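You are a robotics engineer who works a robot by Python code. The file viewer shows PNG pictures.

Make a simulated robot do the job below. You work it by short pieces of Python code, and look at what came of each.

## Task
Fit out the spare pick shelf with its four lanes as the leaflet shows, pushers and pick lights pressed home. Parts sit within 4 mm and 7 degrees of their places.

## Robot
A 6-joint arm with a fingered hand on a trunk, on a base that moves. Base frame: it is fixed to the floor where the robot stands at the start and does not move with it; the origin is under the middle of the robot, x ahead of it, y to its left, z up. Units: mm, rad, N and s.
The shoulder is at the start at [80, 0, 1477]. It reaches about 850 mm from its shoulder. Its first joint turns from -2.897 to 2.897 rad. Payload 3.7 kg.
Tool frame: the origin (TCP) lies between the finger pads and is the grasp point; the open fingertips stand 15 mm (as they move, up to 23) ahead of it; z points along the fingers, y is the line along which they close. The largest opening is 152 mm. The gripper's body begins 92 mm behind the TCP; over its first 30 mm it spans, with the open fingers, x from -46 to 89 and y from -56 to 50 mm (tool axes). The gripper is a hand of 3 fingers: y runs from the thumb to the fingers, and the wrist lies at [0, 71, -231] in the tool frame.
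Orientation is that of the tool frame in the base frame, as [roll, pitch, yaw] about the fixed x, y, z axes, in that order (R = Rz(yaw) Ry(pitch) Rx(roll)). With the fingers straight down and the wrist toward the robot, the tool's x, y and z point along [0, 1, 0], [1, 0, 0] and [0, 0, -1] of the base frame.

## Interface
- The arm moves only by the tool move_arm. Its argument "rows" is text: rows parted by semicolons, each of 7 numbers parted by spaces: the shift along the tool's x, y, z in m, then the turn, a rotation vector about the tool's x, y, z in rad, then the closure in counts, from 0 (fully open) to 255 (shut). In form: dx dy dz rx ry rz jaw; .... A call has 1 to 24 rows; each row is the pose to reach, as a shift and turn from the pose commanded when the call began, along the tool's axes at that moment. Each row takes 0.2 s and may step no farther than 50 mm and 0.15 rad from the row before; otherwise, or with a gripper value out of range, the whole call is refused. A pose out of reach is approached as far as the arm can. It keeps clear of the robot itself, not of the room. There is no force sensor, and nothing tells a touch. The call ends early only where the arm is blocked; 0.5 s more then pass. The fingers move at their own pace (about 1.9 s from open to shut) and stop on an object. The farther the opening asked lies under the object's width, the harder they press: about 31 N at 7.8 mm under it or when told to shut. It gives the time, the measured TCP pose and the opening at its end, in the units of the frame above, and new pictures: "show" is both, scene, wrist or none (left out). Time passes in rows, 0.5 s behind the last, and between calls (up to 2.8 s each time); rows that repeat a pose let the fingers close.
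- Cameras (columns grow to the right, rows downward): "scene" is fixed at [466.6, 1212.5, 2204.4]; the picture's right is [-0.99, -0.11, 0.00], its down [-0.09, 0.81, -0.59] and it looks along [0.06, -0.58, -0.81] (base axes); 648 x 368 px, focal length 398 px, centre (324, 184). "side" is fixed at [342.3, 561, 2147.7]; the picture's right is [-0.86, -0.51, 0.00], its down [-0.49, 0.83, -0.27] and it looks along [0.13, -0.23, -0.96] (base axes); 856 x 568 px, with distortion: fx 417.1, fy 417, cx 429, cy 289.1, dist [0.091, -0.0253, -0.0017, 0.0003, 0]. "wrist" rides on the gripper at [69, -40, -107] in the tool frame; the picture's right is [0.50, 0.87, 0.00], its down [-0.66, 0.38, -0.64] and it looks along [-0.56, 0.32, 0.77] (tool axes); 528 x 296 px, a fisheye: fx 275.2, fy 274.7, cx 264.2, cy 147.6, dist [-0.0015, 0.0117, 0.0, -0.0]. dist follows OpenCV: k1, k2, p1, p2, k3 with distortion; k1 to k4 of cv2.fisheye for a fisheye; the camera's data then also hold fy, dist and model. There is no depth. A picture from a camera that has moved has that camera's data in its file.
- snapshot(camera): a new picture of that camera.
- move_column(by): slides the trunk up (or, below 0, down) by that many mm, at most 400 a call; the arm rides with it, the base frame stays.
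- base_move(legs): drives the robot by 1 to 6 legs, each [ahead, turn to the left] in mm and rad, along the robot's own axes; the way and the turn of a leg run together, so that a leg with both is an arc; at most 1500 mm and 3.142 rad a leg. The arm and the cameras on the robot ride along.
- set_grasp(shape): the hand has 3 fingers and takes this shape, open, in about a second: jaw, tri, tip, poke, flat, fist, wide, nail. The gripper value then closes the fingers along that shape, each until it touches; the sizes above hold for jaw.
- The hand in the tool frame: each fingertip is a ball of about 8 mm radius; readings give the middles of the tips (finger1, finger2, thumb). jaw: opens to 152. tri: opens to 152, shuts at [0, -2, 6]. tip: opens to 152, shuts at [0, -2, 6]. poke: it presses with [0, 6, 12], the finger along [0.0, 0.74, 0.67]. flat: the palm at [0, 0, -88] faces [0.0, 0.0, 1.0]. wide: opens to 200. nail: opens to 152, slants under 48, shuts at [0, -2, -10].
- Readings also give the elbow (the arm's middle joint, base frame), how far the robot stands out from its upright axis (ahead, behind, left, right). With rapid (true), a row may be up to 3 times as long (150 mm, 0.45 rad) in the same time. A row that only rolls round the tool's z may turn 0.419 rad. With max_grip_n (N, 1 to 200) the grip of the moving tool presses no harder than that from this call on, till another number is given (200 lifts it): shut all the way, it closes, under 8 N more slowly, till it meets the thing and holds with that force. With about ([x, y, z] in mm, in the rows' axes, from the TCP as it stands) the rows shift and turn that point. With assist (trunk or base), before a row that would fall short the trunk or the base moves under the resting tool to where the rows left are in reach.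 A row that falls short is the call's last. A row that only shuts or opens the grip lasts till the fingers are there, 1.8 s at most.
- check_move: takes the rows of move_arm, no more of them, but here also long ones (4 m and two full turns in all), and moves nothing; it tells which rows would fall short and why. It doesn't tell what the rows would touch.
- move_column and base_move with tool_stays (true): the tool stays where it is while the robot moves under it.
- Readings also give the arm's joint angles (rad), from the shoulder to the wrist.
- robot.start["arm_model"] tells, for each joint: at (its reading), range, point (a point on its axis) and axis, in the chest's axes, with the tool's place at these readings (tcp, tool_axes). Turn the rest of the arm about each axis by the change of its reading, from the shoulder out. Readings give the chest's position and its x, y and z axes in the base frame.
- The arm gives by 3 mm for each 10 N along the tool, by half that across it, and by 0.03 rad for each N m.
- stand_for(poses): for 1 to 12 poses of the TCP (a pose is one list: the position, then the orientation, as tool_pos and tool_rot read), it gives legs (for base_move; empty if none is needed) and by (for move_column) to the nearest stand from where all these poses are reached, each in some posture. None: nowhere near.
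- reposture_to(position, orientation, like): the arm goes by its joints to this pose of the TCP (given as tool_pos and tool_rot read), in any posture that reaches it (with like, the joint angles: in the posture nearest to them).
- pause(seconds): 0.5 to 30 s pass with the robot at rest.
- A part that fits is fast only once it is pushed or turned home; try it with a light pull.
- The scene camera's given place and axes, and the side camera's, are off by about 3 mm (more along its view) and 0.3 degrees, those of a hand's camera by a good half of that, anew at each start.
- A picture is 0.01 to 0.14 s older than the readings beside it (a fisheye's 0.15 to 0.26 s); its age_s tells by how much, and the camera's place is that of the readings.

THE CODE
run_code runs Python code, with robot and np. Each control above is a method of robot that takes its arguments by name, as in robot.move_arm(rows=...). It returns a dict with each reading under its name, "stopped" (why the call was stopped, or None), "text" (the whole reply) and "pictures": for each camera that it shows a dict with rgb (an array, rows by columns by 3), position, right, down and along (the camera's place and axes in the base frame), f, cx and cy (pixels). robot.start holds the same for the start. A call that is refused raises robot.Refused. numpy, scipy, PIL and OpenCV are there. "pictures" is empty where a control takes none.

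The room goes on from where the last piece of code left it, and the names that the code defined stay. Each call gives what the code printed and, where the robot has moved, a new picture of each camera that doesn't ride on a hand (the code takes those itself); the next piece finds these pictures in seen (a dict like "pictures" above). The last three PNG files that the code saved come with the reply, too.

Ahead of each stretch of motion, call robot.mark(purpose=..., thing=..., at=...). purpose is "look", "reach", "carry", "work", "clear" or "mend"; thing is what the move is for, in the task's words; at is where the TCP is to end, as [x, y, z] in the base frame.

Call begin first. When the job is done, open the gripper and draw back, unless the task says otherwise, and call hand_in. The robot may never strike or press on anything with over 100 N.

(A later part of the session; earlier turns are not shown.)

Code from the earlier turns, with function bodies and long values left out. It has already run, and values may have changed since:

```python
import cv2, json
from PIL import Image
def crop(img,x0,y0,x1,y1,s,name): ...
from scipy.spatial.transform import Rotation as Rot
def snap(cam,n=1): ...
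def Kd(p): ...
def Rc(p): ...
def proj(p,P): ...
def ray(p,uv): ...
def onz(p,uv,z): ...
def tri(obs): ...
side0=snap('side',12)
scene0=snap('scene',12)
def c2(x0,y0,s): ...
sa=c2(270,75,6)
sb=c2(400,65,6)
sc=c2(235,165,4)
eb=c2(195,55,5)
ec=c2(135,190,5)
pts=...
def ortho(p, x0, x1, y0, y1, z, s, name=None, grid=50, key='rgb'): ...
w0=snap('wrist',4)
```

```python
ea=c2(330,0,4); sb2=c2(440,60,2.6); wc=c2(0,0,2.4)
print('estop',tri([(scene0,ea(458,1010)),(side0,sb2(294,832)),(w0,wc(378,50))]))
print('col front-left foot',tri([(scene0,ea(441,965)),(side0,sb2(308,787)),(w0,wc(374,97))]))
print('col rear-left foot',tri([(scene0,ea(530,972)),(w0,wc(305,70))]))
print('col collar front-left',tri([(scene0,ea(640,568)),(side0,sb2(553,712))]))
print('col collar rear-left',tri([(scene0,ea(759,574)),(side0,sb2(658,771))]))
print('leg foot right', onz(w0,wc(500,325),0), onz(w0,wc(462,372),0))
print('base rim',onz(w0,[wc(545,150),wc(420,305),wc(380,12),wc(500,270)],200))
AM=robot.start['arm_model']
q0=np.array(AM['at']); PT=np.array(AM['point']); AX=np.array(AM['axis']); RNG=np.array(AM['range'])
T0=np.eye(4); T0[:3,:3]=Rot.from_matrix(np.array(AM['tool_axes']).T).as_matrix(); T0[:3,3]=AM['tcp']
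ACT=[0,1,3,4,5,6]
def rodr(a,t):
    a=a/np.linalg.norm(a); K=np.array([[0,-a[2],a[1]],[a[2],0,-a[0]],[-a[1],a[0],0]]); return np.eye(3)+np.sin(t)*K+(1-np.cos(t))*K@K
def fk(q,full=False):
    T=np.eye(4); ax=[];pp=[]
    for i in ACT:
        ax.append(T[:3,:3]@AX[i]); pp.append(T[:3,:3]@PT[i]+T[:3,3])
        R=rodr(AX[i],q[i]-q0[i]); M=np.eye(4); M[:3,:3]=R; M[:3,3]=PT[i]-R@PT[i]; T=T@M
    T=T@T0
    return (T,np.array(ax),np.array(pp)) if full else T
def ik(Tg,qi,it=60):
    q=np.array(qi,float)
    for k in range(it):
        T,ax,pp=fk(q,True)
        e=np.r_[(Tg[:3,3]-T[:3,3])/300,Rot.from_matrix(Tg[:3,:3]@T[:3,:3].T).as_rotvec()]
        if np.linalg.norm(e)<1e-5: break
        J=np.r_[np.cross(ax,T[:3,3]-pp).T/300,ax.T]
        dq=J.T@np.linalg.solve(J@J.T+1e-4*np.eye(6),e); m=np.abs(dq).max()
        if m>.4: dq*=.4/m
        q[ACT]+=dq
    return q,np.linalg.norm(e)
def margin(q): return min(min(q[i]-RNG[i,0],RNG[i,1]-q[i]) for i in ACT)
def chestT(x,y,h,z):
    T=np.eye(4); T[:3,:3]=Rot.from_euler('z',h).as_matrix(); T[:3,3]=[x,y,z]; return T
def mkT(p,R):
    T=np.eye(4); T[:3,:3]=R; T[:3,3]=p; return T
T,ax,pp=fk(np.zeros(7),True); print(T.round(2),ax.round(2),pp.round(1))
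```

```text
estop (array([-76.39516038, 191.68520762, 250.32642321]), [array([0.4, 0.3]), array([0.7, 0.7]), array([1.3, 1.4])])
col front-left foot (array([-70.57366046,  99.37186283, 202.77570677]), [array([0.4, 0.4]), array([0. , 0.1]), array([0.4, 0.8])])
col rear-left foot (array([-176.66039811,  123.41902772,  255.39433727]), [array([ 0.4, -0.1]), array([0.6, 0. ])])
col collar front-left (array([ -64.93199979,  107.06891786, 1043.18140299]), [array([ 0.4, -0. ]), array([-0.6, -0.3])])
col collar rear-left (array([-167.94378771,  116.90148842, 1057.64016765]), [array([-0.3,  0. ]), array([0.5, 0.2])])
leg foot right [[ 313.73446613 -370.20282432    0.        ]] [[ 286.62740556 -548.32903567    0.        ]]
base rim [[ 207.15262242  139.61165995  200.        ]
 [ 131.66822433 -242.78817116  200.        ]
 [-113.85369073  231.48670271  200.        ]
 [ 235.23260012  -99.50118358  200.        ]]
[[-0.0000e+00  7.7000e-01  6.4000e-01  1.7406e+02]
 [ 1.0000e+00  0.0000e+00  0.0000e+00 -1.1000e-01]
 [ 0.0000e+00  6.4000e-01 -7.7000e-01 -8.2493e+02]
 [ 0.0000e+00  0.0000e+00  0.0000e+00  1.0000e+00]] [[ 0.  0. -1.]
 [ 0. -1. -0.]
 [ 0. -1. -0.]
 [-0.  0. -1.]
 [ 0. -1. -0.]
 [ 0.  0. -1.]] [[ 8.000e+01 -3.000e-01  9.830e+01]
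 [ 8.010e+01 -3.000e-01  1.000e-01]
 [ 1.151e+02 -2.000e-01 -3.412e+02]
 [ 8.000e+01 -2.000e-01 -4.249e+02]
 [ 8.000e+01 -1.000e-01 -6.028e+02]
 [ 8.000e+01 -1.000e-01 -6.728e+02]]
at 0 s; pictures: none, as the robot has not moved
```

```python
TH=np.radians(-10.9)
RB=Rot.from_euler('z',TH).as_matrix()
def B2W(p): return np.array(p,float)@RB.T
def W2B(p): return np.array(p,float)@RB
def Rdown(yaw_deg):  # tool y at this azimuth (from u toward v), z down
    a=np.radians(yaw_deg)+TH; y=np.array([np.cos(a),np.sin(a),0]); z=np.array([0,0,-1.]); return np.c_[np.cross(y,z),y,z]
def ik6(Tg):
    # closed form: chest-frame target -> list of q
    T00,ax0,pp0=Z0
    w0_=pp0[4]; off=T00[:3,:3].T@(w0_-T00[:3,3]); W=Tg[:3,3]+Tg[:3,:3]@off
    d=W-np.array([80.,-.2,0]); q1=-np.arctan2(d[1],d[0]); r=np.hypot(d[0],d[1]); D=np.hypot(r,d[2])
    e=pp0[2]-pp0[1]; f=w0_-pp0[2]; L1=np.hypot(e[0],e[2]); L2=np.hypot(f[0],f[2]); a1=np.arctan2(e[0],-e[2]); a2=np.arctan2(f[0],-f[2])
    c=(D*D-L1*L1-L2*L2)/(2*L1*L2)
    if abs(c)>1: return []
    g=np.arccos(c); q4=g+a1-a2; q2=np.arctan2(r,-d[2])-np.arctan2(L2*np.sin(g),L1+L2*np.cos(g))-a1
    R3=Rot.from_euler('z',-q1).as_matrix()@Rot.from_euler('y',-(q2+q4)).as_matrix()
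    M=R3.T@Tg[:3,:3]@T00[:3,:3].T
    a,b,c_=Rot.from_matrix(M).as_euler('ZYZ'); w=lambda x:(x+np.pi)%(2*np.pi)-np.pi
    return [np.array([q1,q2,0,q4,-a,-b,-c_]),np.array([q1,q2,0,q4,w(-a+np.pi),b,w(-c_+np.pi)])]
Z0=fk(np.zeros(7),True)
print(ik6(T0),q0)
def standT(u,v,hd,z):
    p=B2W([u,v,0]); return chestT(p[0],p[1],np.radians(hd)+TH,z)
def evalp(C,P,R):
    s=ik6(np.linalg.inv(C)@mkT(B2W(P),R))
    return (margin(s[0]),s[0]) if s else (-1,None)
tr=[(522,v,z) for v in(568,730) for z in(850,930)]+[(567,v,z) for v in(431,131) for z in(850,930)]
dv=[(553,v,z) for v in(778,915) for z in(880,960)]+[(567,v,z) for v in(471,271,71) for z in(880,960)]
for nm,PP in(('tracks',tr),('div',dv)):
  for yaw in(90,-90):
    res=[]
    for u in range(0,301,50):
      for v in range(250,701,50):
        for z in(1280,1330,1380,1430,1476):
            C=standT(u,v,0,z); res.append((round(min(evalp(C,P,Rdown(yaw))[0] for P in PP),2),u,v,z))
    res.sort(reverse=True); print(nm,yaw,res[:8])
```

```text
[array([-1.23870136,  0.6768045 ,  0.        ,  1.19273748,  0.73642432,
       -2.01057733,  1.51614303]), array([-1.23870136,  0.6768045 ,  0.        ,  1.19273748, -2.40516834,
        2.01057733, -1.62544962])] [-1.23866  0.67666  0.       1.19206  0.73618 -2.0101   1.51547]
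tracks 90 [(np.float64(-0.09), 150, 450, 1476), (np.float64(-0.13), 150, 500, 1476), (np.float64(-0.13), 100, 450, 1430), (np.float64(-0.16), 100, 500, 1430), (np.float64(-0.16), 50, 450, 1380), (np.float64(-0.2), 200, 450, 1476), (np.float64(-0.21), 200, 550, 1476), (np.float64(-0.22), 200, 500, 1476)]
tracks -90 [(np.float64(-0.03), 150, 350, 1476), (np.float64(-0.05), 100, 350, 1430), (np.float64(-0.05), 50, 350, 1380), (np.float64(-0.06), 100, 300, 1430), (np.float64(-0.11), 200, 400, 1476), (np.float64(-0.12), 50, 400, 1330), (np.float64(-0.12), 0, 350, 1280), (np.float64(-0.13), 200, 300, 1476)]
div 90 [(np.float64(-0.39), 200, 550, 1430), (np.float64(-0.41), 150, 550, 1380), (np.float64(-0.43), 300, 550, 1476), (np.float64(-0.46), 250, 600, 1430), (np.float64(-0.48), 250, 550, 1430), (np.float64(-0.49), 200, 600, 1380), (np.float64(-0.49), 100, 550, 1280), (np.float64(-0.51), 200, 550, 1380)]
div -90 [(np.float64(-0.35), 300, 400, 1476), (np.float64(-0.4), 250, 400, 1430), (np.float64(-0.42), 100, 400, 1280), (np.float64(-0.43), 200, 400, 1380), (np.float64(-0.43), 150, 400, 1330), (np.float64(-0.44), 250, 450, 1430), (np.float64(-0.47), 200, 450, 1380), (np.float64(-0.47), 150, 450, 1330)]
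at 0 s; pictures: none, as the robot has not moved
```

```python
def Rd0(yaw):
    a=np.radians(yaw); y=np.array([np.cos(a),np.sin(a),0]); z=np.array([0,0,-1.]); return np.c_[np.cross(y,z),y,z]
for zc in(1476,1400,1330,1250):
    print('chest',zc,'tcp z 860; columns: yaw of tool y against the arm azimuth 0..180')
    for r in range(150,701,50):
        row=[]
        for yaw in range(0,181,15):
            s=ik6(mkT([80+r,0,860-zc],Rd0(yaw)))
            row.append('  .  ' if not s else '%5.2f'%max(margin(s[0]),margin(s[1])))
        print(r,' '.join(row))
```

```text
chest 1476 tcp z 860; columns: yaw of tool y against the arm azimuth 0..180
150 -0.23 -0.21 -0.17 -0.11 -0.02  0.09  0.22  0.37  0.55  0.61  0.58  0.54 -0.14
200 -0.23 -0.22 -0.17 -0.10 -0.01  0.11  0.25  0.41  0.59  0.68  0.66  0.41 -0.14
250 -0.21 -0.20 -0.15 -0.08  0.02  0.14  0.28  0.44  0.62  0.78  0.73  0.34 -0.14
300 -0.16 -0.14 -0.10 -0.03  0.06  0.18  0.32  0.48  0.65  0.82  0.68  0.31 -0.14
350 -0.05 -0.04 -0.01  0.05  0.13  0.24  0.37  0.52  0.68  0.85  0.66  0.29 -0.14
400   .    0.27  0.21  0.22  0.26  0.34  0.46  0.59  0.74  0.90  0.65  0.28 -0.14
450   .     .     .     .     .     .    0.57  0.70  0.83  0.98  0.68  0.30 -0.14
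500   .     .     .     .     .     .     .     .    0.26  0.61  0.75  0.34 -0.14
550   .     .     .     .     .     .     .     .     .     .     .     .     .  
600   .     .     .     .     .     .     .     .     .     .     .     .     .  
650   .     .     .     .     .     .     .     .     .     .     .     .     .  
700   .     .     .     .     .     .     .     .     .     .     .     .     .  
chest 1400 tcp z 860; columns: yaw of tool y against the arm azimuth 0..180
150 -0.51 -0.50 -0.45 -0.37 -0.27 -0.14 -0.00  0.15  0.33  0.31  0.29  0.27 -0.14
200 -0.52 -0.50 -0.45 -0.36 -0.25 -0.12  0.03  0.19  0.37  0.38  0.36  0.31 -0.14
250 -0.50 -0.48 -0.43 -0.34 -0.22 -0.09  0.06  0.22  0.40  0.48  0.45  0.25 -0.14
300 -0.46 -0.44 -0.38 -0.29 -0.18 -0.05  0.10  0.26  0.42  0.58  0.54  0.22 -0.14
350 -0.38 -0.36 -0.31 -0.23 -0.12  0.01  0.15  0.30  0.46  0.61  0.52  0.21 -0.14
400 -0.25 -0.24 -0.20 -0.13 -0.03  0.08  0.21  0.36  0.51  0.65  0.51  0.20 -0.14
450  0.06  0.04  0.03  0.05  0.10  0.19  0.31  0.44  0.58  0.72  0.53  0.21 -0.14
500   .     .     .     .     .     .    0.47  0.57  0.69  0.81  0.56  0.22 -0.14
550   .     .     .     .     .     .     .     .    0.42  0.68  0.63  0.26 -0.14
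600   .     .     .     .     .     .     .     .     .     .     .     .     .  
650   .     .     .     .     .     .     .     .     .     .     .     .     .  
700   .     .     .     .     .     .     .     .     .     .     .     .     .  
chest 1330 tcp z 860; columns: yaw of tool y against the arm azimuth 0..180
150 -0.80 -0.77 -0.70 -0.60 -0.49 -0.36 -0.22 -0.06  0.08  0.05  0.03  0.01 -0.14
200 -0.79 -0.77 -0.69 -0.58 -0.46 -0.32 -0.17 -0.02  0.15  0.14  0.11  0.09 -0.14
250 -0.77 -0.74 -0.66 -0.55 -0.42 -0.28 -0.14  0.02  0.18  0.25  0.22  0.18 -0.14
300 -0.71 -0.68 -0.61 -0.50 -0.38 -0.24 -0.09  0.06  0.21  0.35  0.35  0.15 -0.14
350 -0.63 -0.61 -0.54 -0.44 -0.32 -0.18 -0.04  0.10  0.25  0.38  0.41  0.14 -0.14
400 -0.52 -0.50 -0.44 -0.35 -0.24 -0.11  0.03  0.17  0.30  0.43  0.41  0.14 -0.14
450 -0.35 -0.34 -0.29 -0.22 -0.13 -0.02  0.11  0.24  0.38  0.50  0.42  0.15 -0.14
500   .     .     .    0.03  0.05  0.13  0.23  0.35  0.47  0.59  0.45  0.16 -0.14
550   .     .     .     .     .     .    0.40  0.52  0.61  0.72  0.49  0.18 -0.14
600   .     .     .     .     .     .     .     .     .    0.46  0.59  0.23 -0.14
650   .     .     .     .     .     .     .     .     .     .     .     .     .  
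700   .     .     .     .     .     .     .     .     .     .     .     .     .  
chest 1250 tcp z 860; columns: yaw of tool y against the arm azimuth 0..180
150 -1.11 -1.02 -0.91 -0.79 -0.68 -0.56 -0.44 -0.31 -0.17 -0.21 -0.25 -0.27 -0.28
200 -1.12 -1.01 -0.88 -0.76 -0.64 -0.51 -0.39 -0.26 -0.13 -0.10 -0.14 -0.16 -0.17
250 -1.07 -0.98 -0.86 -0.73 -0.60 -0.47 -0.34 -0.21 -0.09  0.03 -0.00 -0.03 -0.14
300 -0.99 -0.93 -0.81 -0.68 -0.55 -0.42 -0.29 -0.16 -0.04  0.07  0.15  0.08 -0.14
350 -0.90 -0.85 -0.75 -0.63 -0.49 -0.36 -0.23 -0.10  0.02  0.12  0.21  0.08 -0.14
400 -0.78 -0.75 -0.66 -0.55 -0.42 -0.29 -0.16 -0.03  0.09  0.19  0.27  0.08 -0.14
450 -0.63 -0.60 -0.54 -0.44 -0.33 -0.20 -0.07  0.05  0.17  0.27  0.32  0.09 -0.14
500 -0.37 -0.37 -0.34 -0.28 -0.19 -0.08  0.03  0.15  0.27  0.37  0.35  0.11 -0.14
550   .     .     .     .     .    0.12  0.19  0.29  0.39  0.49  0.39  0.13 -0.14
600   .     .     .     .     .     .     .    0.23  0.59  0.67  0.45  0.16 -0.14
650   .     .     .     .     .     .     .     .     .     .     .    0.24 -0.14
700   .     .     .     .     .     .     .     .     .     .     .     .     .
at 0 s; pictures: none, as the robot has not moved
```

```python
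print(W2B(onz(w0,wc(690,452),0)), W2B(onz(w0,wc(1150,85),0)), W2B(onz(w0,wc(1175,75),0)))
ST={}
def upd(r):
    ST['r']=r
    ST['T']=mkT(r['tool_pos'],Rot.from_euler('xyz',r['tool_rot']).as_matrix())
    ST['q']=np.array(r['joint angles'])
    ST['C']=mkT(r['chest position'],Rot.from_matrix(np.array(r['chest axes']).T).as_matrix())
    return r
def show(r=None):
    r=r or ST['r']
    print('t',r['t'],'stopped',r['stopped'],'tcpB',W2B(r['tool_pos']).round(1),'rot',r['tool_rot'],'open',r['opening'],'q',r['joint angles'])
    print('  tips',r['fingertips'],'base',W2B([*r['robot x, y, heading'][:2],0])[:2].round(1),round(np.degrees(r['robot x, y, heading'][2]-TH),1),'chest z',r['chest position'][2])
robot.mark(purpose='reach',thing='stand at the spare pick shelf',at=[40,560,1045])
r=upd(robot.base_move(legs=[[272,0.709]])); show(); print(r['text'])
```

```text
[[ 991.57744792 -332.13479688    0.        ]] [[ 997.83260594 1104.0700967     0.        ]] [[1023.98800714 1175.55419556    0.        ]]
t 2.5 stopped None tcpB [ -36.5  565.9 1044.8] rot [3.14, 0.0, 2.281] open 151.9 q [-1.239, 0.677, 0.0, 1.19, 0.735, -2.009, 1.515]
  tips [[73.8, 41.6, 5.5], [-73.3, 41.5, 5.4], [0.4, -83.8, 5.2]] base [229.  134.6] 51.6 chest z 1476.4
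t: 2.5
tool_pos: [71.2, 562.6, 1044.8]
tool_rot: [3.14, 0.0, 2.281]
opening: 151.9
shape: jaw
fingertips: [[73.8, 41.6, 5.5], [-73.3, 41.5, 5.4], [0.4, -83.8, 5.2]]
joint angles: [-1.239, 0.677, 0.0, 1.19, 0.735, -2.009, 1.515]
elbow: [217.2, 366.5, 1233.9]
trunk travel left (down, up): [-837.0, 3.0]
robot x, y, heading: [250.3, 88.9, 0.71]
stands out: [297.0, 268.0, 570.0, 304.0]
chest position: [246.6, 90.7, 1476.4]
chest axes: [[0.7598, 0.6501, 0.0012], [-0.6501, 0.7598, 0.0], [-0.0009, -0.0008, 1.0]]
at 2 s; pictures: scene, side
```

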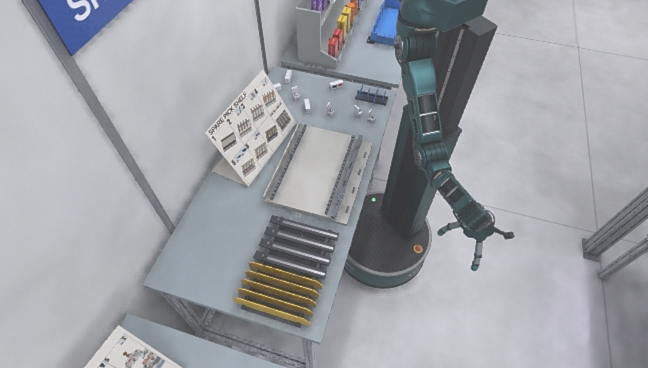

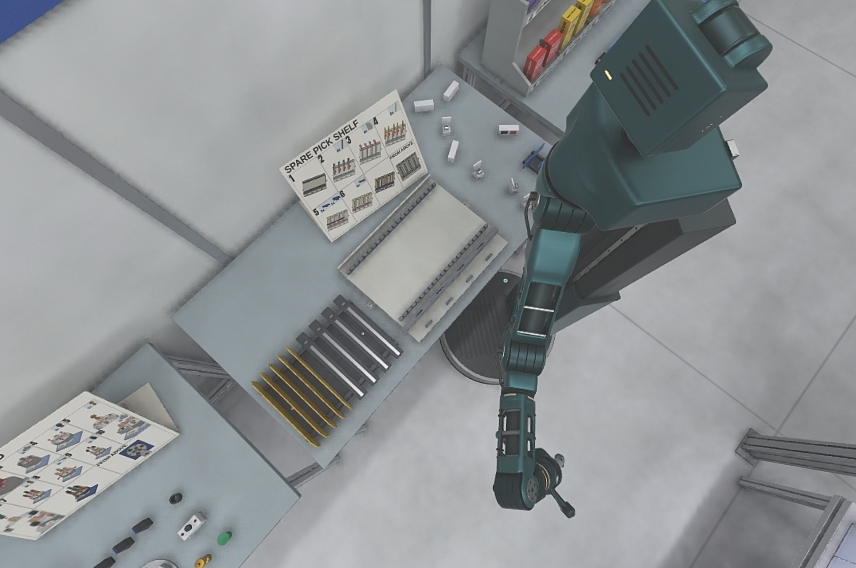

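```python
LTL,LTR,LBL,LBR=map(np.array,([1027.5,223.7,1095.5],[881.3,-163.7,1099.2],[893.7,271.7,831.1],[747.7,-118.2,829.7]))
Lx=(LTR-LTL+LBR-LBL)/2; Ly=(LBL-LTL+LBR-LTR)/2; print(np.linalg.norm(Lx),np.linalg.norm(Ly))
Lc=(LTL+LTR+LBL+LBR)/4; Lx/=np.linalg.norm(Lx); Ly/=np.linalg.norm(Ly); Ln=np.cross(Lx,Ly); print(W2B(Lc),W2B(Ln))
# camera in tool frame, from the start data
Ts=mkT(robot.start['tool_pos'],Rot.from_euler('xyz',robot.start['tool_rot']).as_matrix())
pw=robot.start['pictures']['wrist']
XC=np.linalg.inv(Ts)@mkT(pw['position'],Rc(pw).T); print(XC.round(3))
def solve(T,C=None,qref=None):
    C=ST['C'] if C is None else C; s=ik6(np.linalg.inv(C)@T)
    if not s: return None
    if qref is None: return s[0]
    return min(s,key=lambda q:np.abs(q-qref).sum())
def elbow(q,C=None):
    C=ST['C'] if C is None else C; T,ax,pp=fk(q,True); return pp@C[:3,:3].T+C[:3,3]
for dist in(200,240):
  for roll in range(-90,91,15):
    Rcam=np.c_[Lx,Ly,Ln]@Rot.from_euler('z',roll,degrees=True).as_matrix()
    tgt=Lc+Ly*10+Lx*20
    T=mkT(tgt-Ln*dist,Rcam)@np.linalg.inv(XC); q=solve(T)
    if q is None: print(roll,'no'); continue
    print(dist,roll,W2B(T[:3,3]).round(),q.round(2),round(margin(q),2),'wrist',W2B(elbow(q)[4]).round())
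```

```text
415.2051962584284 302.1978739170744
[861.44448618 220.24370672 963.875     ] [ 0.87053484 -0.15015233 -0.46856417]
[[ 4.99000e-01 -6.62000e-01 -5.59000e-01  7.20160e+01]
 [ 8.67000e-01  3.82000e-01  3.21000e-01 -3.87220e+01]
 [ 1.00000e-03 -6.45000e-01  7.64000e-01 -1.07651e+02]
 [ 0.00000e+00  0.00000e+00  0.00000e+00  1.00000e+00]]
200 -90 [797. 218. 984.] [ 1.23  0.36  0.    1.12  0.83 -1.56 -0.45] 0.45 wrist [ 662.   64. 1110.]
200 -75 [798. 218. 985.] [ 1.27  0.33  0.    1.    1.07 -1.46 -0.5 ] 0.55 wrist [ 639.   57. 1070.]
200 -60 [799. 218. 987.] [ 1.27  0.32  0.    0.84  1.34 -1.38 -0.6 ] 0.63 wrist [ 618.   63. 1029.]
200 -45 [799. 217. 988.] [ 1.25  0.36  0.    0.6   1.64 -1.34 -0.76] 0.56 wrist [600.  81. 989.]
-30 no
-15 no
0 no
15 no
30 no
45 no
60 no
75 no
90 no
240 -90 [ 762.  224. 1002.] [ 1.25  0.23  0.    1.39  0.83 -1.66 -0.35] 0.35 wrist [ 627.   70. 1129.]
240 -75 [ 763.  224. 1004.] [ 1.29  0.19  0.    1.29  1.06 -1.54 -0.38] 0.46 wrist [ 604.   63. 1088.]
240 -60 [ 764.  224. 1006.] [ 1.3   0.16  0.    1.16  1.31 -1.44 -0.45] 0.57 wrist [ 583.   69. 1047.]
240 -45 [ 765.  223. 1007.] [ 1.27  0.15  0.    1.02  1.59 -1.35 -0.55] 0.65 wrist [ 565.   87. 1008.]
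240 -30 [ 765.  222. 1009.] [ 1.19  0.16  0.    0.84  1.92 -1.31 -0.69] 0.7 wrist [551. 115. 974.]
240 -15 [ 766.  220. 1010.] [ 1.07  0.2   0.    0.62  2.29 -1.35 -0.86] 0.58 wrist [543. 151. 946.]
0 no
15 no
30 no
45 no
60 no
75 no
90 no
at 2 s; pictures: none, as the robot has not moved
```

```python
from scipy.interpolate import CubicSpline, PchipInterpolator
ST['cmd']=ST['T'].copy(); ST['jaw']=0
LOG=[]
def rows_of(Ts,jaws,ref=None):
    ref=ST['cmd'] if ref is None else ref; out=[]
    for T,j in zip(Ts,jaws):
        D=np.linalg.inv(ref)@T; rv=Rot.from_matrix(D[:3,:3]).as_rotvec()
        out.append('%.5f %.5f %.5f %.5f %.5f %.5f %d'%(*(D[:3,3]/1000),*rv,int(round(j))))
    return '; '.join(out)
def resample(dense,step=45,astep=.135,ease=True,n=None,wt=None):
    # dense list of poses -> indices (fractional) with bounded steps and soft start/stop
    P=np.array([T[:3,3] for T in dense]); R=Rot.from_matrix(np.array([T[:3,:3] for T in dense]))
    dl=np.linalg.norm(np.diff(P,axis=0),axis=1)/step; da=(R[:-1].inv()*R[1:]).magnitude()/astep
    d=np.maximum(dl,da)
    if wt is not None: d=d*wt
    s=np.r_[0,np.cumsum(d)+1e-9*np.arange(1,len(d)+1)]; L=s[-1]
    if ease and L>1.5:
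        m=int(np.ceil(L+1.0)); w=np.ones(m); w[0]=.55; w[-1]=.45
    else:
        m=max(1,int(np.ceil(L))); w=np.ones(m)
    ss=np.cumsum(w)/w.sum()*L
    idx=np.clip(np.searchsorted(s,ss-1e-9),0,len(dense)-1); idx[-1]=len(dense)-1
    return idx
def jpath(Tlist,N=1500,C=None):
    C=ST['C'] if C is None else C
    qs=[solve(ST['cmd'],C,ST['q'])]
    for T in Tlist: qs.append(solve(T,C,qs[-1]))
    qs=np.array(qs); t=np.r_[0,np.cumsum(np.linalg.norm(np.diff(qs,axis=0),axis=1))]
    sp=PchipInterpolator(t,qs) if len(qs)>2 else (lambda x: qs[0]+(x/t[-1])[:,None]*(qs[1]-qs[0]))
    Q=sp(np.linspace(0,t[-1],N)); dense=[C@fk(q) for q in Q]; dense[-1]=Tlist[-1]
    return [dense[i] for i in resample(dense)]
TIPS0=np.array([[73,42,6],[-73,42,6],[0,-84,6.]])
def report(Ts,C=None,every=1):
    q=ST['q']
    for i,T in enumerate(Ts):
        q2=solve(T,C,q)
        if q2 is None: print(i,'unreachable',W2B(T[:3,3]).round()); continue
        if i%every==0 or i==len(Ts)-1:
            tips=TIPS0@T[:3,:3].T+T[:3,3]; e=elbow(q2,C)
            print(i,W2B(T[:3,3]).round(1),q2[ACT].round(2),'m %.2f'%margin(q2),'dq %.2f'%np.abs(q2-q).max(),'lowtip %.0f'%tips[:,2].min(),'leaf %.0f'%(-(tips-Lc)@Ln).min(),'elb z %.0f'%e[2,2])
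        q=q2
def run(Ts,jaws=None,**kw):
    if jaws is None: jaws=ST['jaw']
    if np.isscalar(jaws): jaws=[jaws]*len(Ts)
    for i in range(0,len(Ts),24):
        r=upd(robot.move_arm(rows=rows_of(Ts[i:i+24],jaws[i:i+24]),**kw))
        ST['cmd']=Ts[i:i+24][-1].copy(); ST['jaw']=jaws[i:i+24][-1]
        LOG.append((ST['cmd'].copy(),ST['T'].copy(),ST['q'].copy()))
        if r['stopped']:
            print('STOPPED',r['stopped'],r['text']); ST['cmd']=ST['T'].copy(); break
    E=ST['T'][:3,3]-ST['cmd'][:3,3]; er=Rot.from_matrix(ST['T'][:3,:3]@ST['cmd'][:3,:3].T).as_rotvec()
    print('t %.1f'%r['t'],'at',W2B(r['tool_pos']).round(1),'meas-cmd',W2B(E).round(1),(W2B(er)*1000).round(0),'open',r['opening'],'chest',r['chest position'][2])
    return r
def leafpose(dx,dy,dist,roll):
    Rcam=np.c_[Lx,Ly,Ln]@Rot.from_euler('z',roll,degrees=True).as_matrix()
    return mkT(Lc+Ly*dy+Lx*dx-Ln*dist,Rcam)@np.linalg.inv(XC)
TL1=leafpose(-40,25,238,-60); TL2=leafpose(125,15,238,-60)
P1=jpath([TL1]); report(P1)
print(robot.check_move(rows=rows_of(P1[:24],[0]*24))['text'])
print(solve(TL2))
```

```text
0 [ -20.3  582.7 1039.3] [-1.18  0.66  1.2   0.75 -2.    1.47] m 0.01 dq 0.06 lowtip 1030 leaf 779 elb z 1228
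1 [  11.3  611.1 1029.7] [-1.07  0.63  1.19  0.78 -1.96  1.37] m 0.05 dq 0.11 lowtip 1014 leaf 749 elb z 1223
2 [  45.4  636.5 1021.2] [-0.96  0.61  1.19  0.81 -1.93  1.29] m 0.08 dq 0.11 lowtip 999 leaf 718 elb z 1217
3 [  82.2  659.  1013.9] [-0.86  0.59  1.19  0.84 -1.89  1.2 ] m 0.12 dq 0.11 lowtip 986 leaf 685 elb z 1212
4 [ 120.9  678.  1007.6] [-0.75  0.56  1.19  0.86 -1.86  1.11] m 0.15 dq 0.11 lowtip 974 leaf 652 elb z 1207
5 [ 161.3  693.4 1002.4] [-0.65  0.54  1.18  0.89 -1.82  1.02] m 0.18 dq 0.10 lowtip 964 leaf 617 elb z 1202
6 [203.1 705.  998.1] [-0.55  0.51  1.18  0.92 -1.79  0.94] m 0.22 dq 0.10 lowtip 955 leaf 581 elb z 1197
7 [246.  712.7 994.7] [-0.44  0.49  1.18  0.95 -1.76  0.85] m 0.25 dq 0.10 lowtip 948 leaf 544 elb z 1193
8 [288.7 716.3 992.1] [-0.35  0.47  1.18  0.97 -1.73  0.77] m 0.28 dq 0.10 lowtip 941 leaf 508 elb z 1188
9 [332.4 715.9 990.1] [-0.25  0.45  1.17  1.   -1.7   0.69] m 0.31 dq 0.10 lowtip 936 leaf 470 elb z 1184
10 [375.9 711.4 988.7] [-0.15  0.43  1.17  1.02 -1.67  0.61] m 0.34 dq 0.10 lowtip 932 leaf 433 elb z 1180
11 [418.1 703.  987.8] [-0.06  0.4   1.17  1.05 -1.64  0.53] m 0.37 dq 0.09 lowtip 929 leaf 395 elb z 1177
12 [459.9 690.5 987.3] [ 0.03  0.38  1.17  1.07 -1.61  0.45] m 0.40 dq 0.09 lowtip 927 leaf 358 elb z 1173
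13 [500.2 674.2 987.1] [ 0.12  0.36  1.16  1.09 -1.58  0.38] m 0.43 dq 0.09 lowtip 925 leaf 321 elb z 1170
14 [538.7 654.3 987.2] [ 0.21  0.34  1.16  1.12 -1.55  0.3 ] m 0.46 dq 0.09 lowtip 924 leaf 286 elb z 1167
15 [575.5 630.6 987.5] [ 0.3   0.32  1.16  1.14 -1.52  0.23] m 0.49 dq 0.09 lowtip 924 leaf 251 elb z 1164
16 [609.7 603.8 987.9] [ 0.39  0.3   1.16  1.16 -1.49  0.15] m 0.52 dq 0.09 lowtip 924 leaf 218 elb z 1161
17 [641.5 573.6 988.4] [ 0.48  0.28  1.16  1.19 -1.46  0.08] m 0.54 dq 0.09 lowtip 925 leaf 186 elb z 1159
18 [670.  541.  988.9] [ 0.56  0.26  1.15  1.21 -1.44  0.01] m 0.57 dq 0.09 lowtip 926 leaf 158 elb z 1156
19 [695.4 505.6 989.4] [ 0.65  0.24  1.15  1.23 -1.41 -0.07] m 0.60 dq 0.09 lowtip 927 leaf 131 elb z 1154
20 [717.1 468.6 989.9] [ 0.73  0.22  1.15  1.26 -1.38 -0.14] m 0.63 dq 0.08 lowtip 928 leaf 108 elb z 1151
21 [735.6 428.8 990.3] [ 0.82  0.2   1.15  1.28 -1.35 -0.21] m 0.65 dq 0.09 lowtip 930 leaf 87 elb z 1149
22 [750.2 387.5 990.6] [ 0.91  0.18  1.14  1.3  -1.32 -0.28] m 0.68 dq 0.09 lowtip 932 leaf 70 elb z 1147
23 [760.6 345.8 990.7] [ 0.99  0.16  1.14  1.32 -1.3  -0.35] m 0.71 dq 0.08 lowtip 934 leaf 56 elb z 1146
24 [767.  302.6 990.7] [ 1.08  0.14  1.14  1.35 -1.27 -0.42] m 0.74 dq 0.09 lowtip 936 leaf 47 elb z 1144
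25 [768.8 283.8 991.3] [ 1.12  0.13  1.14  1.36 -1.26 -0.46] m 0.75 dq 0.04 lowtip 937 leaf 44 elb z 1143
every row is in reach
fingertips at the last pose, as now bent (base frame): [[834.0, 185.0, 1071.0], [833.0, 137.0, 934.0], [784.0, 270.0, 964.0]]
[ 1.57483386  0.30539151  0.          0.92957543  1.22856327 -1.66658405
 -0.61228834]
at 2 s; pictures: scene, side
```

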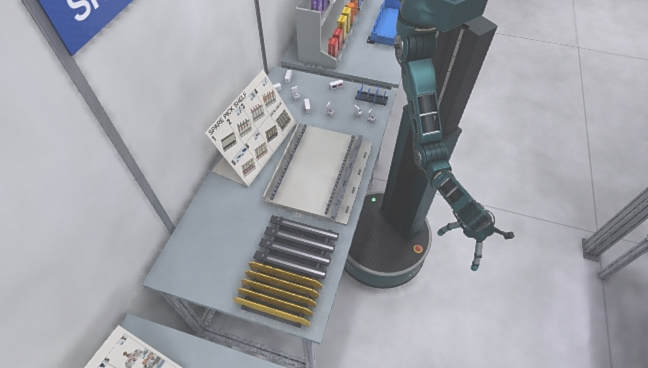

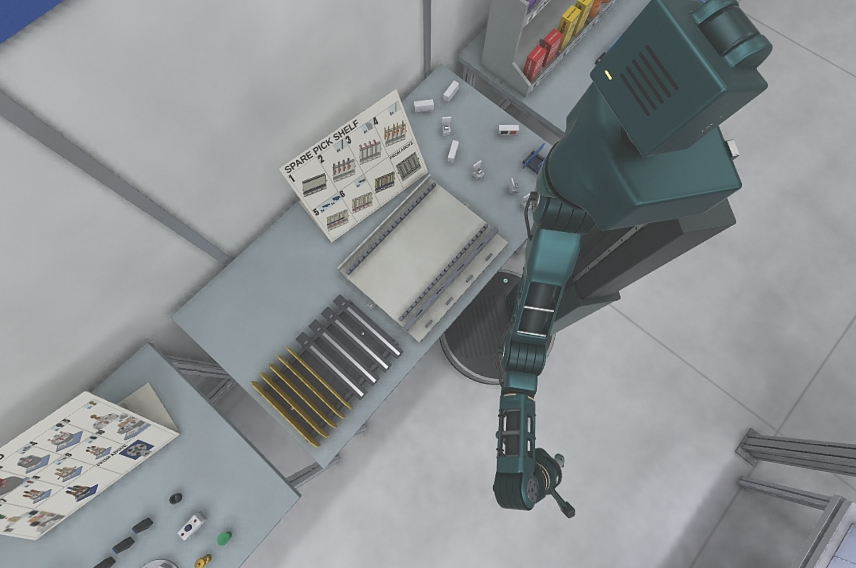

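```python
Tv=P1[15].copy(); Tv[:3,3]=B2W([560,590,1035])
P=jpath([Tv]); report(P,every=4)
robot.mark(purpose='look',thing='leaflet',at=TL1[:3,3].round().tolist())
run(P,0)
W={}
def wsnap(name,n=4):
    p=snap('wrist',n); p['T']=ST['T'].copy(); p['cmd']=ST['cmd'].copy(); p['r']={k:v for k,v in ST['r'].items() if k not in('pictures','text')}; W[name]=p; return p
def wshow(p,name='a.png',s=2.6): crop(p['rgb'],0,0,528,296,s,name)
wshow(wsnap('via'),'a.png')
P=jpath([TL1]); report(P,every=3)
run(P,0)
wshow(wsnap('leaf1',10),'b.png')
def leafrect(p,name,x0=-215,x1=215,y0=-160,y1=160,s=3.2):
    X,Y=np.meshgrid(x0+(np.arange(int((x1-x0)*s))+.5)/s,y0+(np.arange(int((y1-y0)*s))+.5)/s)
    uv=proj(p,Lc+X.reshape(-1,1)*Lx+Y.reshape(-1,1)*Ly).astype(np.float32)
    im=cv2.remap(p['rgb'],uv[:,0].reshape(X.shape),uv[:,1].reshape(X.shape),cv2.INTER_LANCZOS4); Image.fromarray(im).save(name); return im
leafrect(W['leaf1'],'c.png')
```

```text
0 [ -18.8  581.8 1040.5] [-1.18  0.66  1.21  0.75 -2.    1.47] m 0.01 dq 0.06 lowtip 1031 leaf 778 elb z 1227
4 [ 130.9  667.2 1017.8] [-0.74  0.52  1.3   0.86 -1.91  1.18] m 0.10 dq 0.11 lowtip 986 leaf 646 elb z 1199
8 [ 303.   690.9 1012.7] [-0.31  0.4   1.39  0.98 -1.82  0.88] m 0.18 dq 0.11 lowtip 963 leaf 502 elb z 1175
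12 [ 471.   647.5 1023. ] [ 0.12  0.27  1.48  1.08 -1.73  0.59] m 0.27 dq 0.11 lowtip 962 leaf 359 elb z 1157
15 [ 560.  590. 1035.] [ 0.37  0.19  1.53  1.15 -1.68  0.42] m 0.33 dq 0.05 lowtip 971 leaf 281 elb z 1148
t 6.1 at [ 561.   588.8 1037.1] meas-cmd [ 1.  -1.2  2.1] [-2. -1.  0.] open 151.9 chest 1476.5
0 [ 581.   578.4 1033.5] [ 0.42  0.19  1.51  1.16 -1.65  0.36] m 0.35 dq 0.06 lowtip 969 leaf 260 elb z 1148
3 [ 678.4  494.6 1022.6] [ 0.68  0.17  1.37  1.24 -1.51  0.06] m 0.50 dq 0.10 lowtip 959 leaf 159 elb z 1146
6 [ 743.5  384.3 1007.2] [ 0.92  0.15  1.24  1.3  -1.37 -0.23] m 0.64 dq 0.09 lowtip 948 leaf 82 elb z 1144
9 [768.8 283.8 991.3] [ 1.12  0.13  1.14  1.36 -1.26 -0.46] m 0.75 dq 0.04 lowtip 937 leaf 44 elb z 1143
t 8.5 at [767.4 282.1 989.5] meas-cmd [-1.4 -1.7 -1.8] [ 3. -0.  0.] open 151.9 chest 1476.5
at 8 s; pictures: scene, side, a.png, b.png, c.png
```

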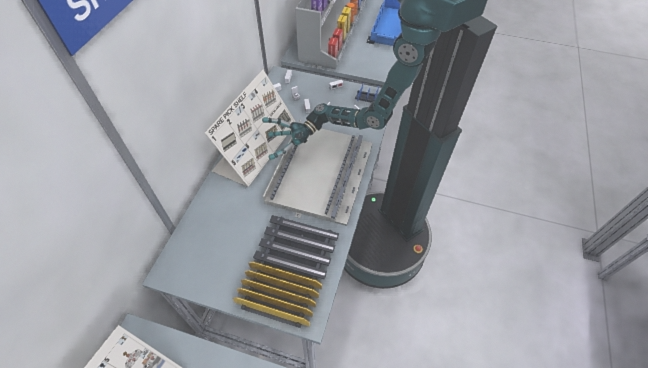

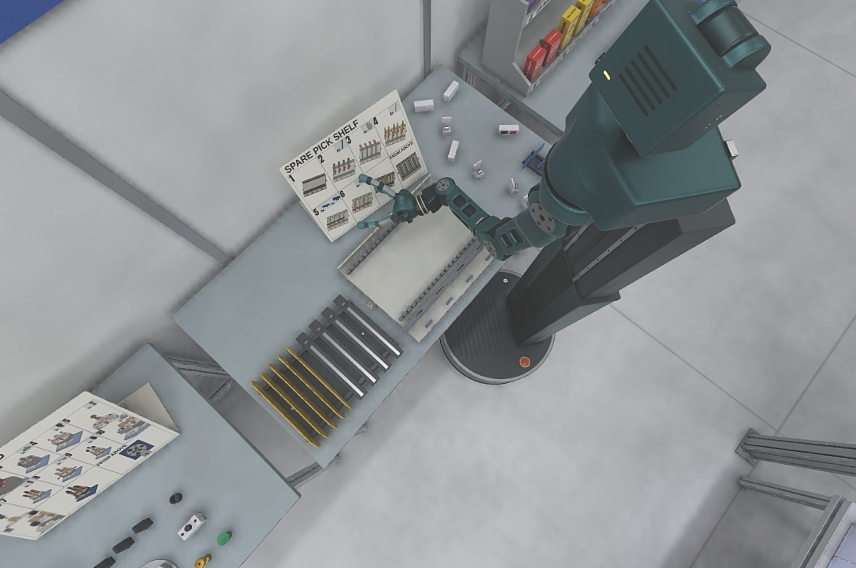

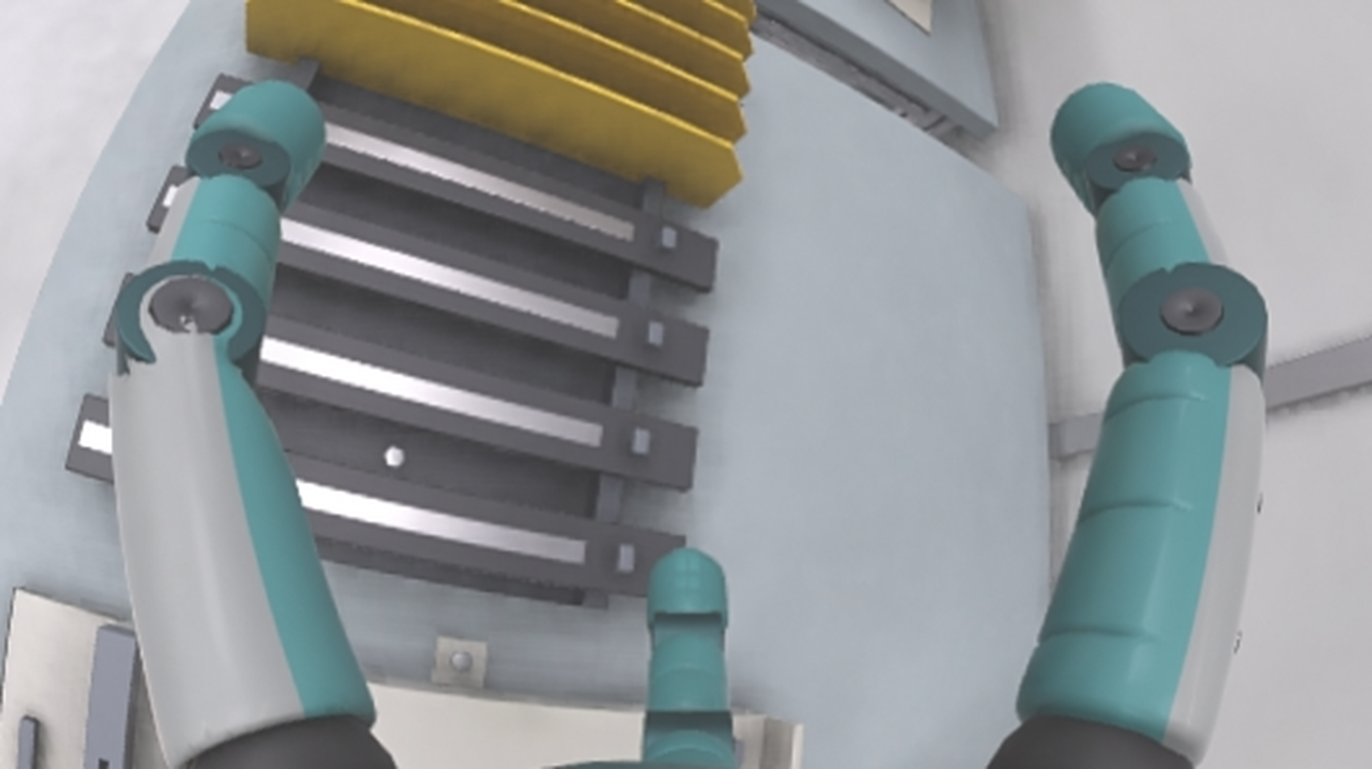

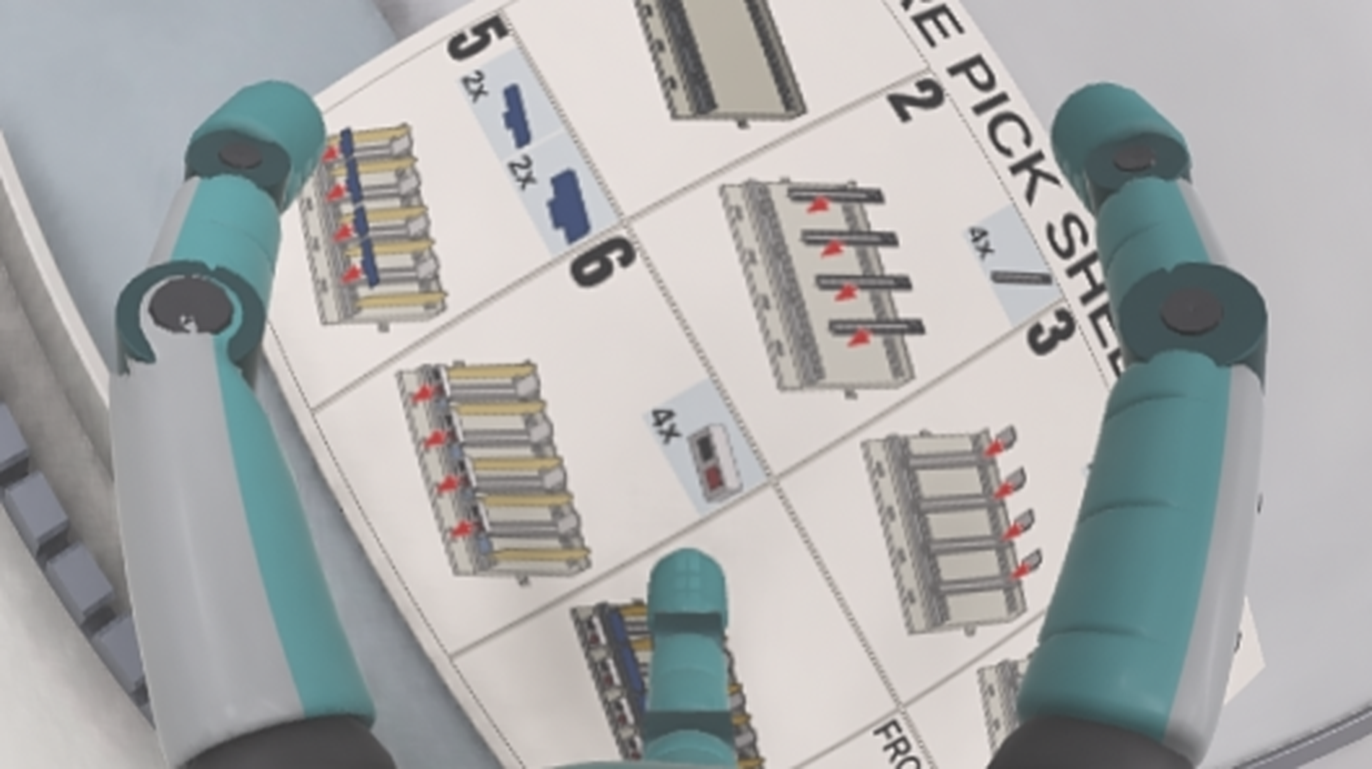

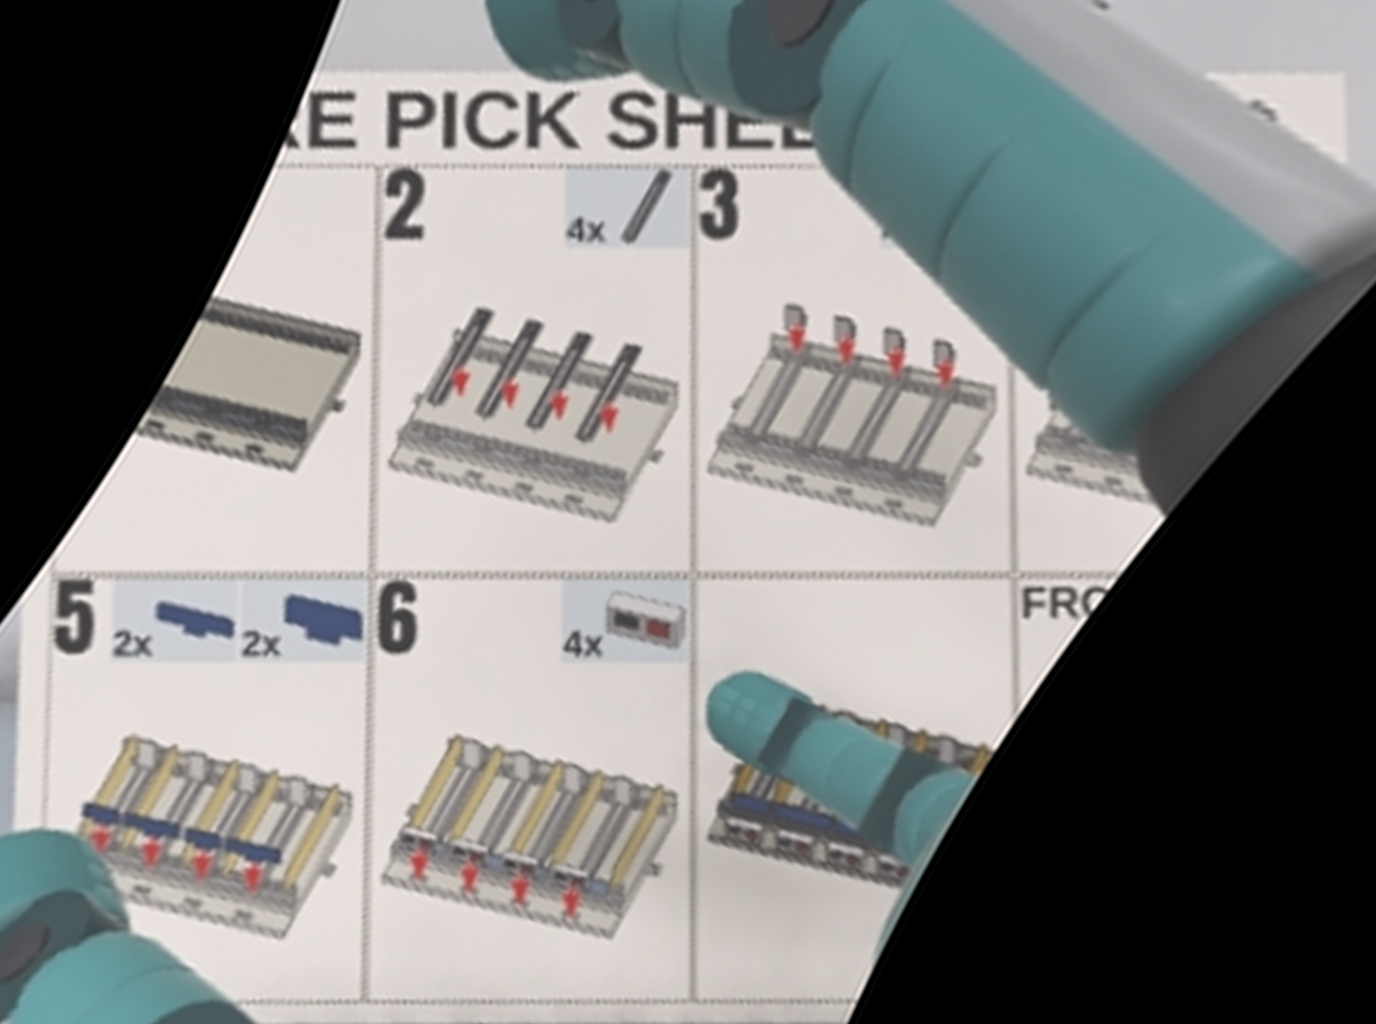

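```python
TL2=leafpose(140,15,236,-62)
P=jpath([TL2]); report(P)
robot.mark(purpose='look',thing='leaflet',at=TL2[:3,3].round().tolist())
run(P,0)
wsnap('leaf2',12)
leafrect(W['leaf2'],'a.png',-10,215,-130,160,4.2)
leafrect(W['leaf2'],'b.png',-5,210,15,155,7)
leafrect(W['leaf1'],'c.png',-205,5,15,155,7)
```

```text
0 [771.1 263.6 990.3] [ 1.18  0.16  1.11  1.34 -1.31 -0.48] m 0.70 dq 0.05 lowtip 937 leaf 39 elb z 1145
1 [772.3 226.9 990.3] [ 1.28  0.2   1.06  1.3  -1.4  -0.52] m 0.61 dq 0.10 lowtip 938 leaf 32 elb z 1149
2 [769.1 190.4 991.4] [ 1.38  0.24  1.01  1.27 -1.49 -0.56] m 0.52 dq 0.10 lowtip 939 leaf 30 elb z 1154
3 [761.7 154.6 993.6] [ 1.47  0.29  0.96  1.23 -1.58 -0.59] m 0.43 dq 0.10 lowtip 942 leaf 32 elb z 1159
4 [750.5 119.9 996.9] [ 1.57  0.33  0.91  1.2  -1.66 -0.63] m 0.35 dq 0.09 lowtip 945 leaf 38 elb z 1165
5 [744.8 105.4 999.4] [ 1.61  0.34  0.89  1.18 -1.69 -0.64] m 0.31 dq 0.04 lowtip 947 leaf 42 elb z 1167
t 10.0 at [ 741.9  105.2 1000.5] meas-cmd [-2.9 -0.2  1.1] [-2. -3. -4.] open 151.9 chest 1476.5
at 10 s; pictures: scene, side, a.png, b.png, c.png
```

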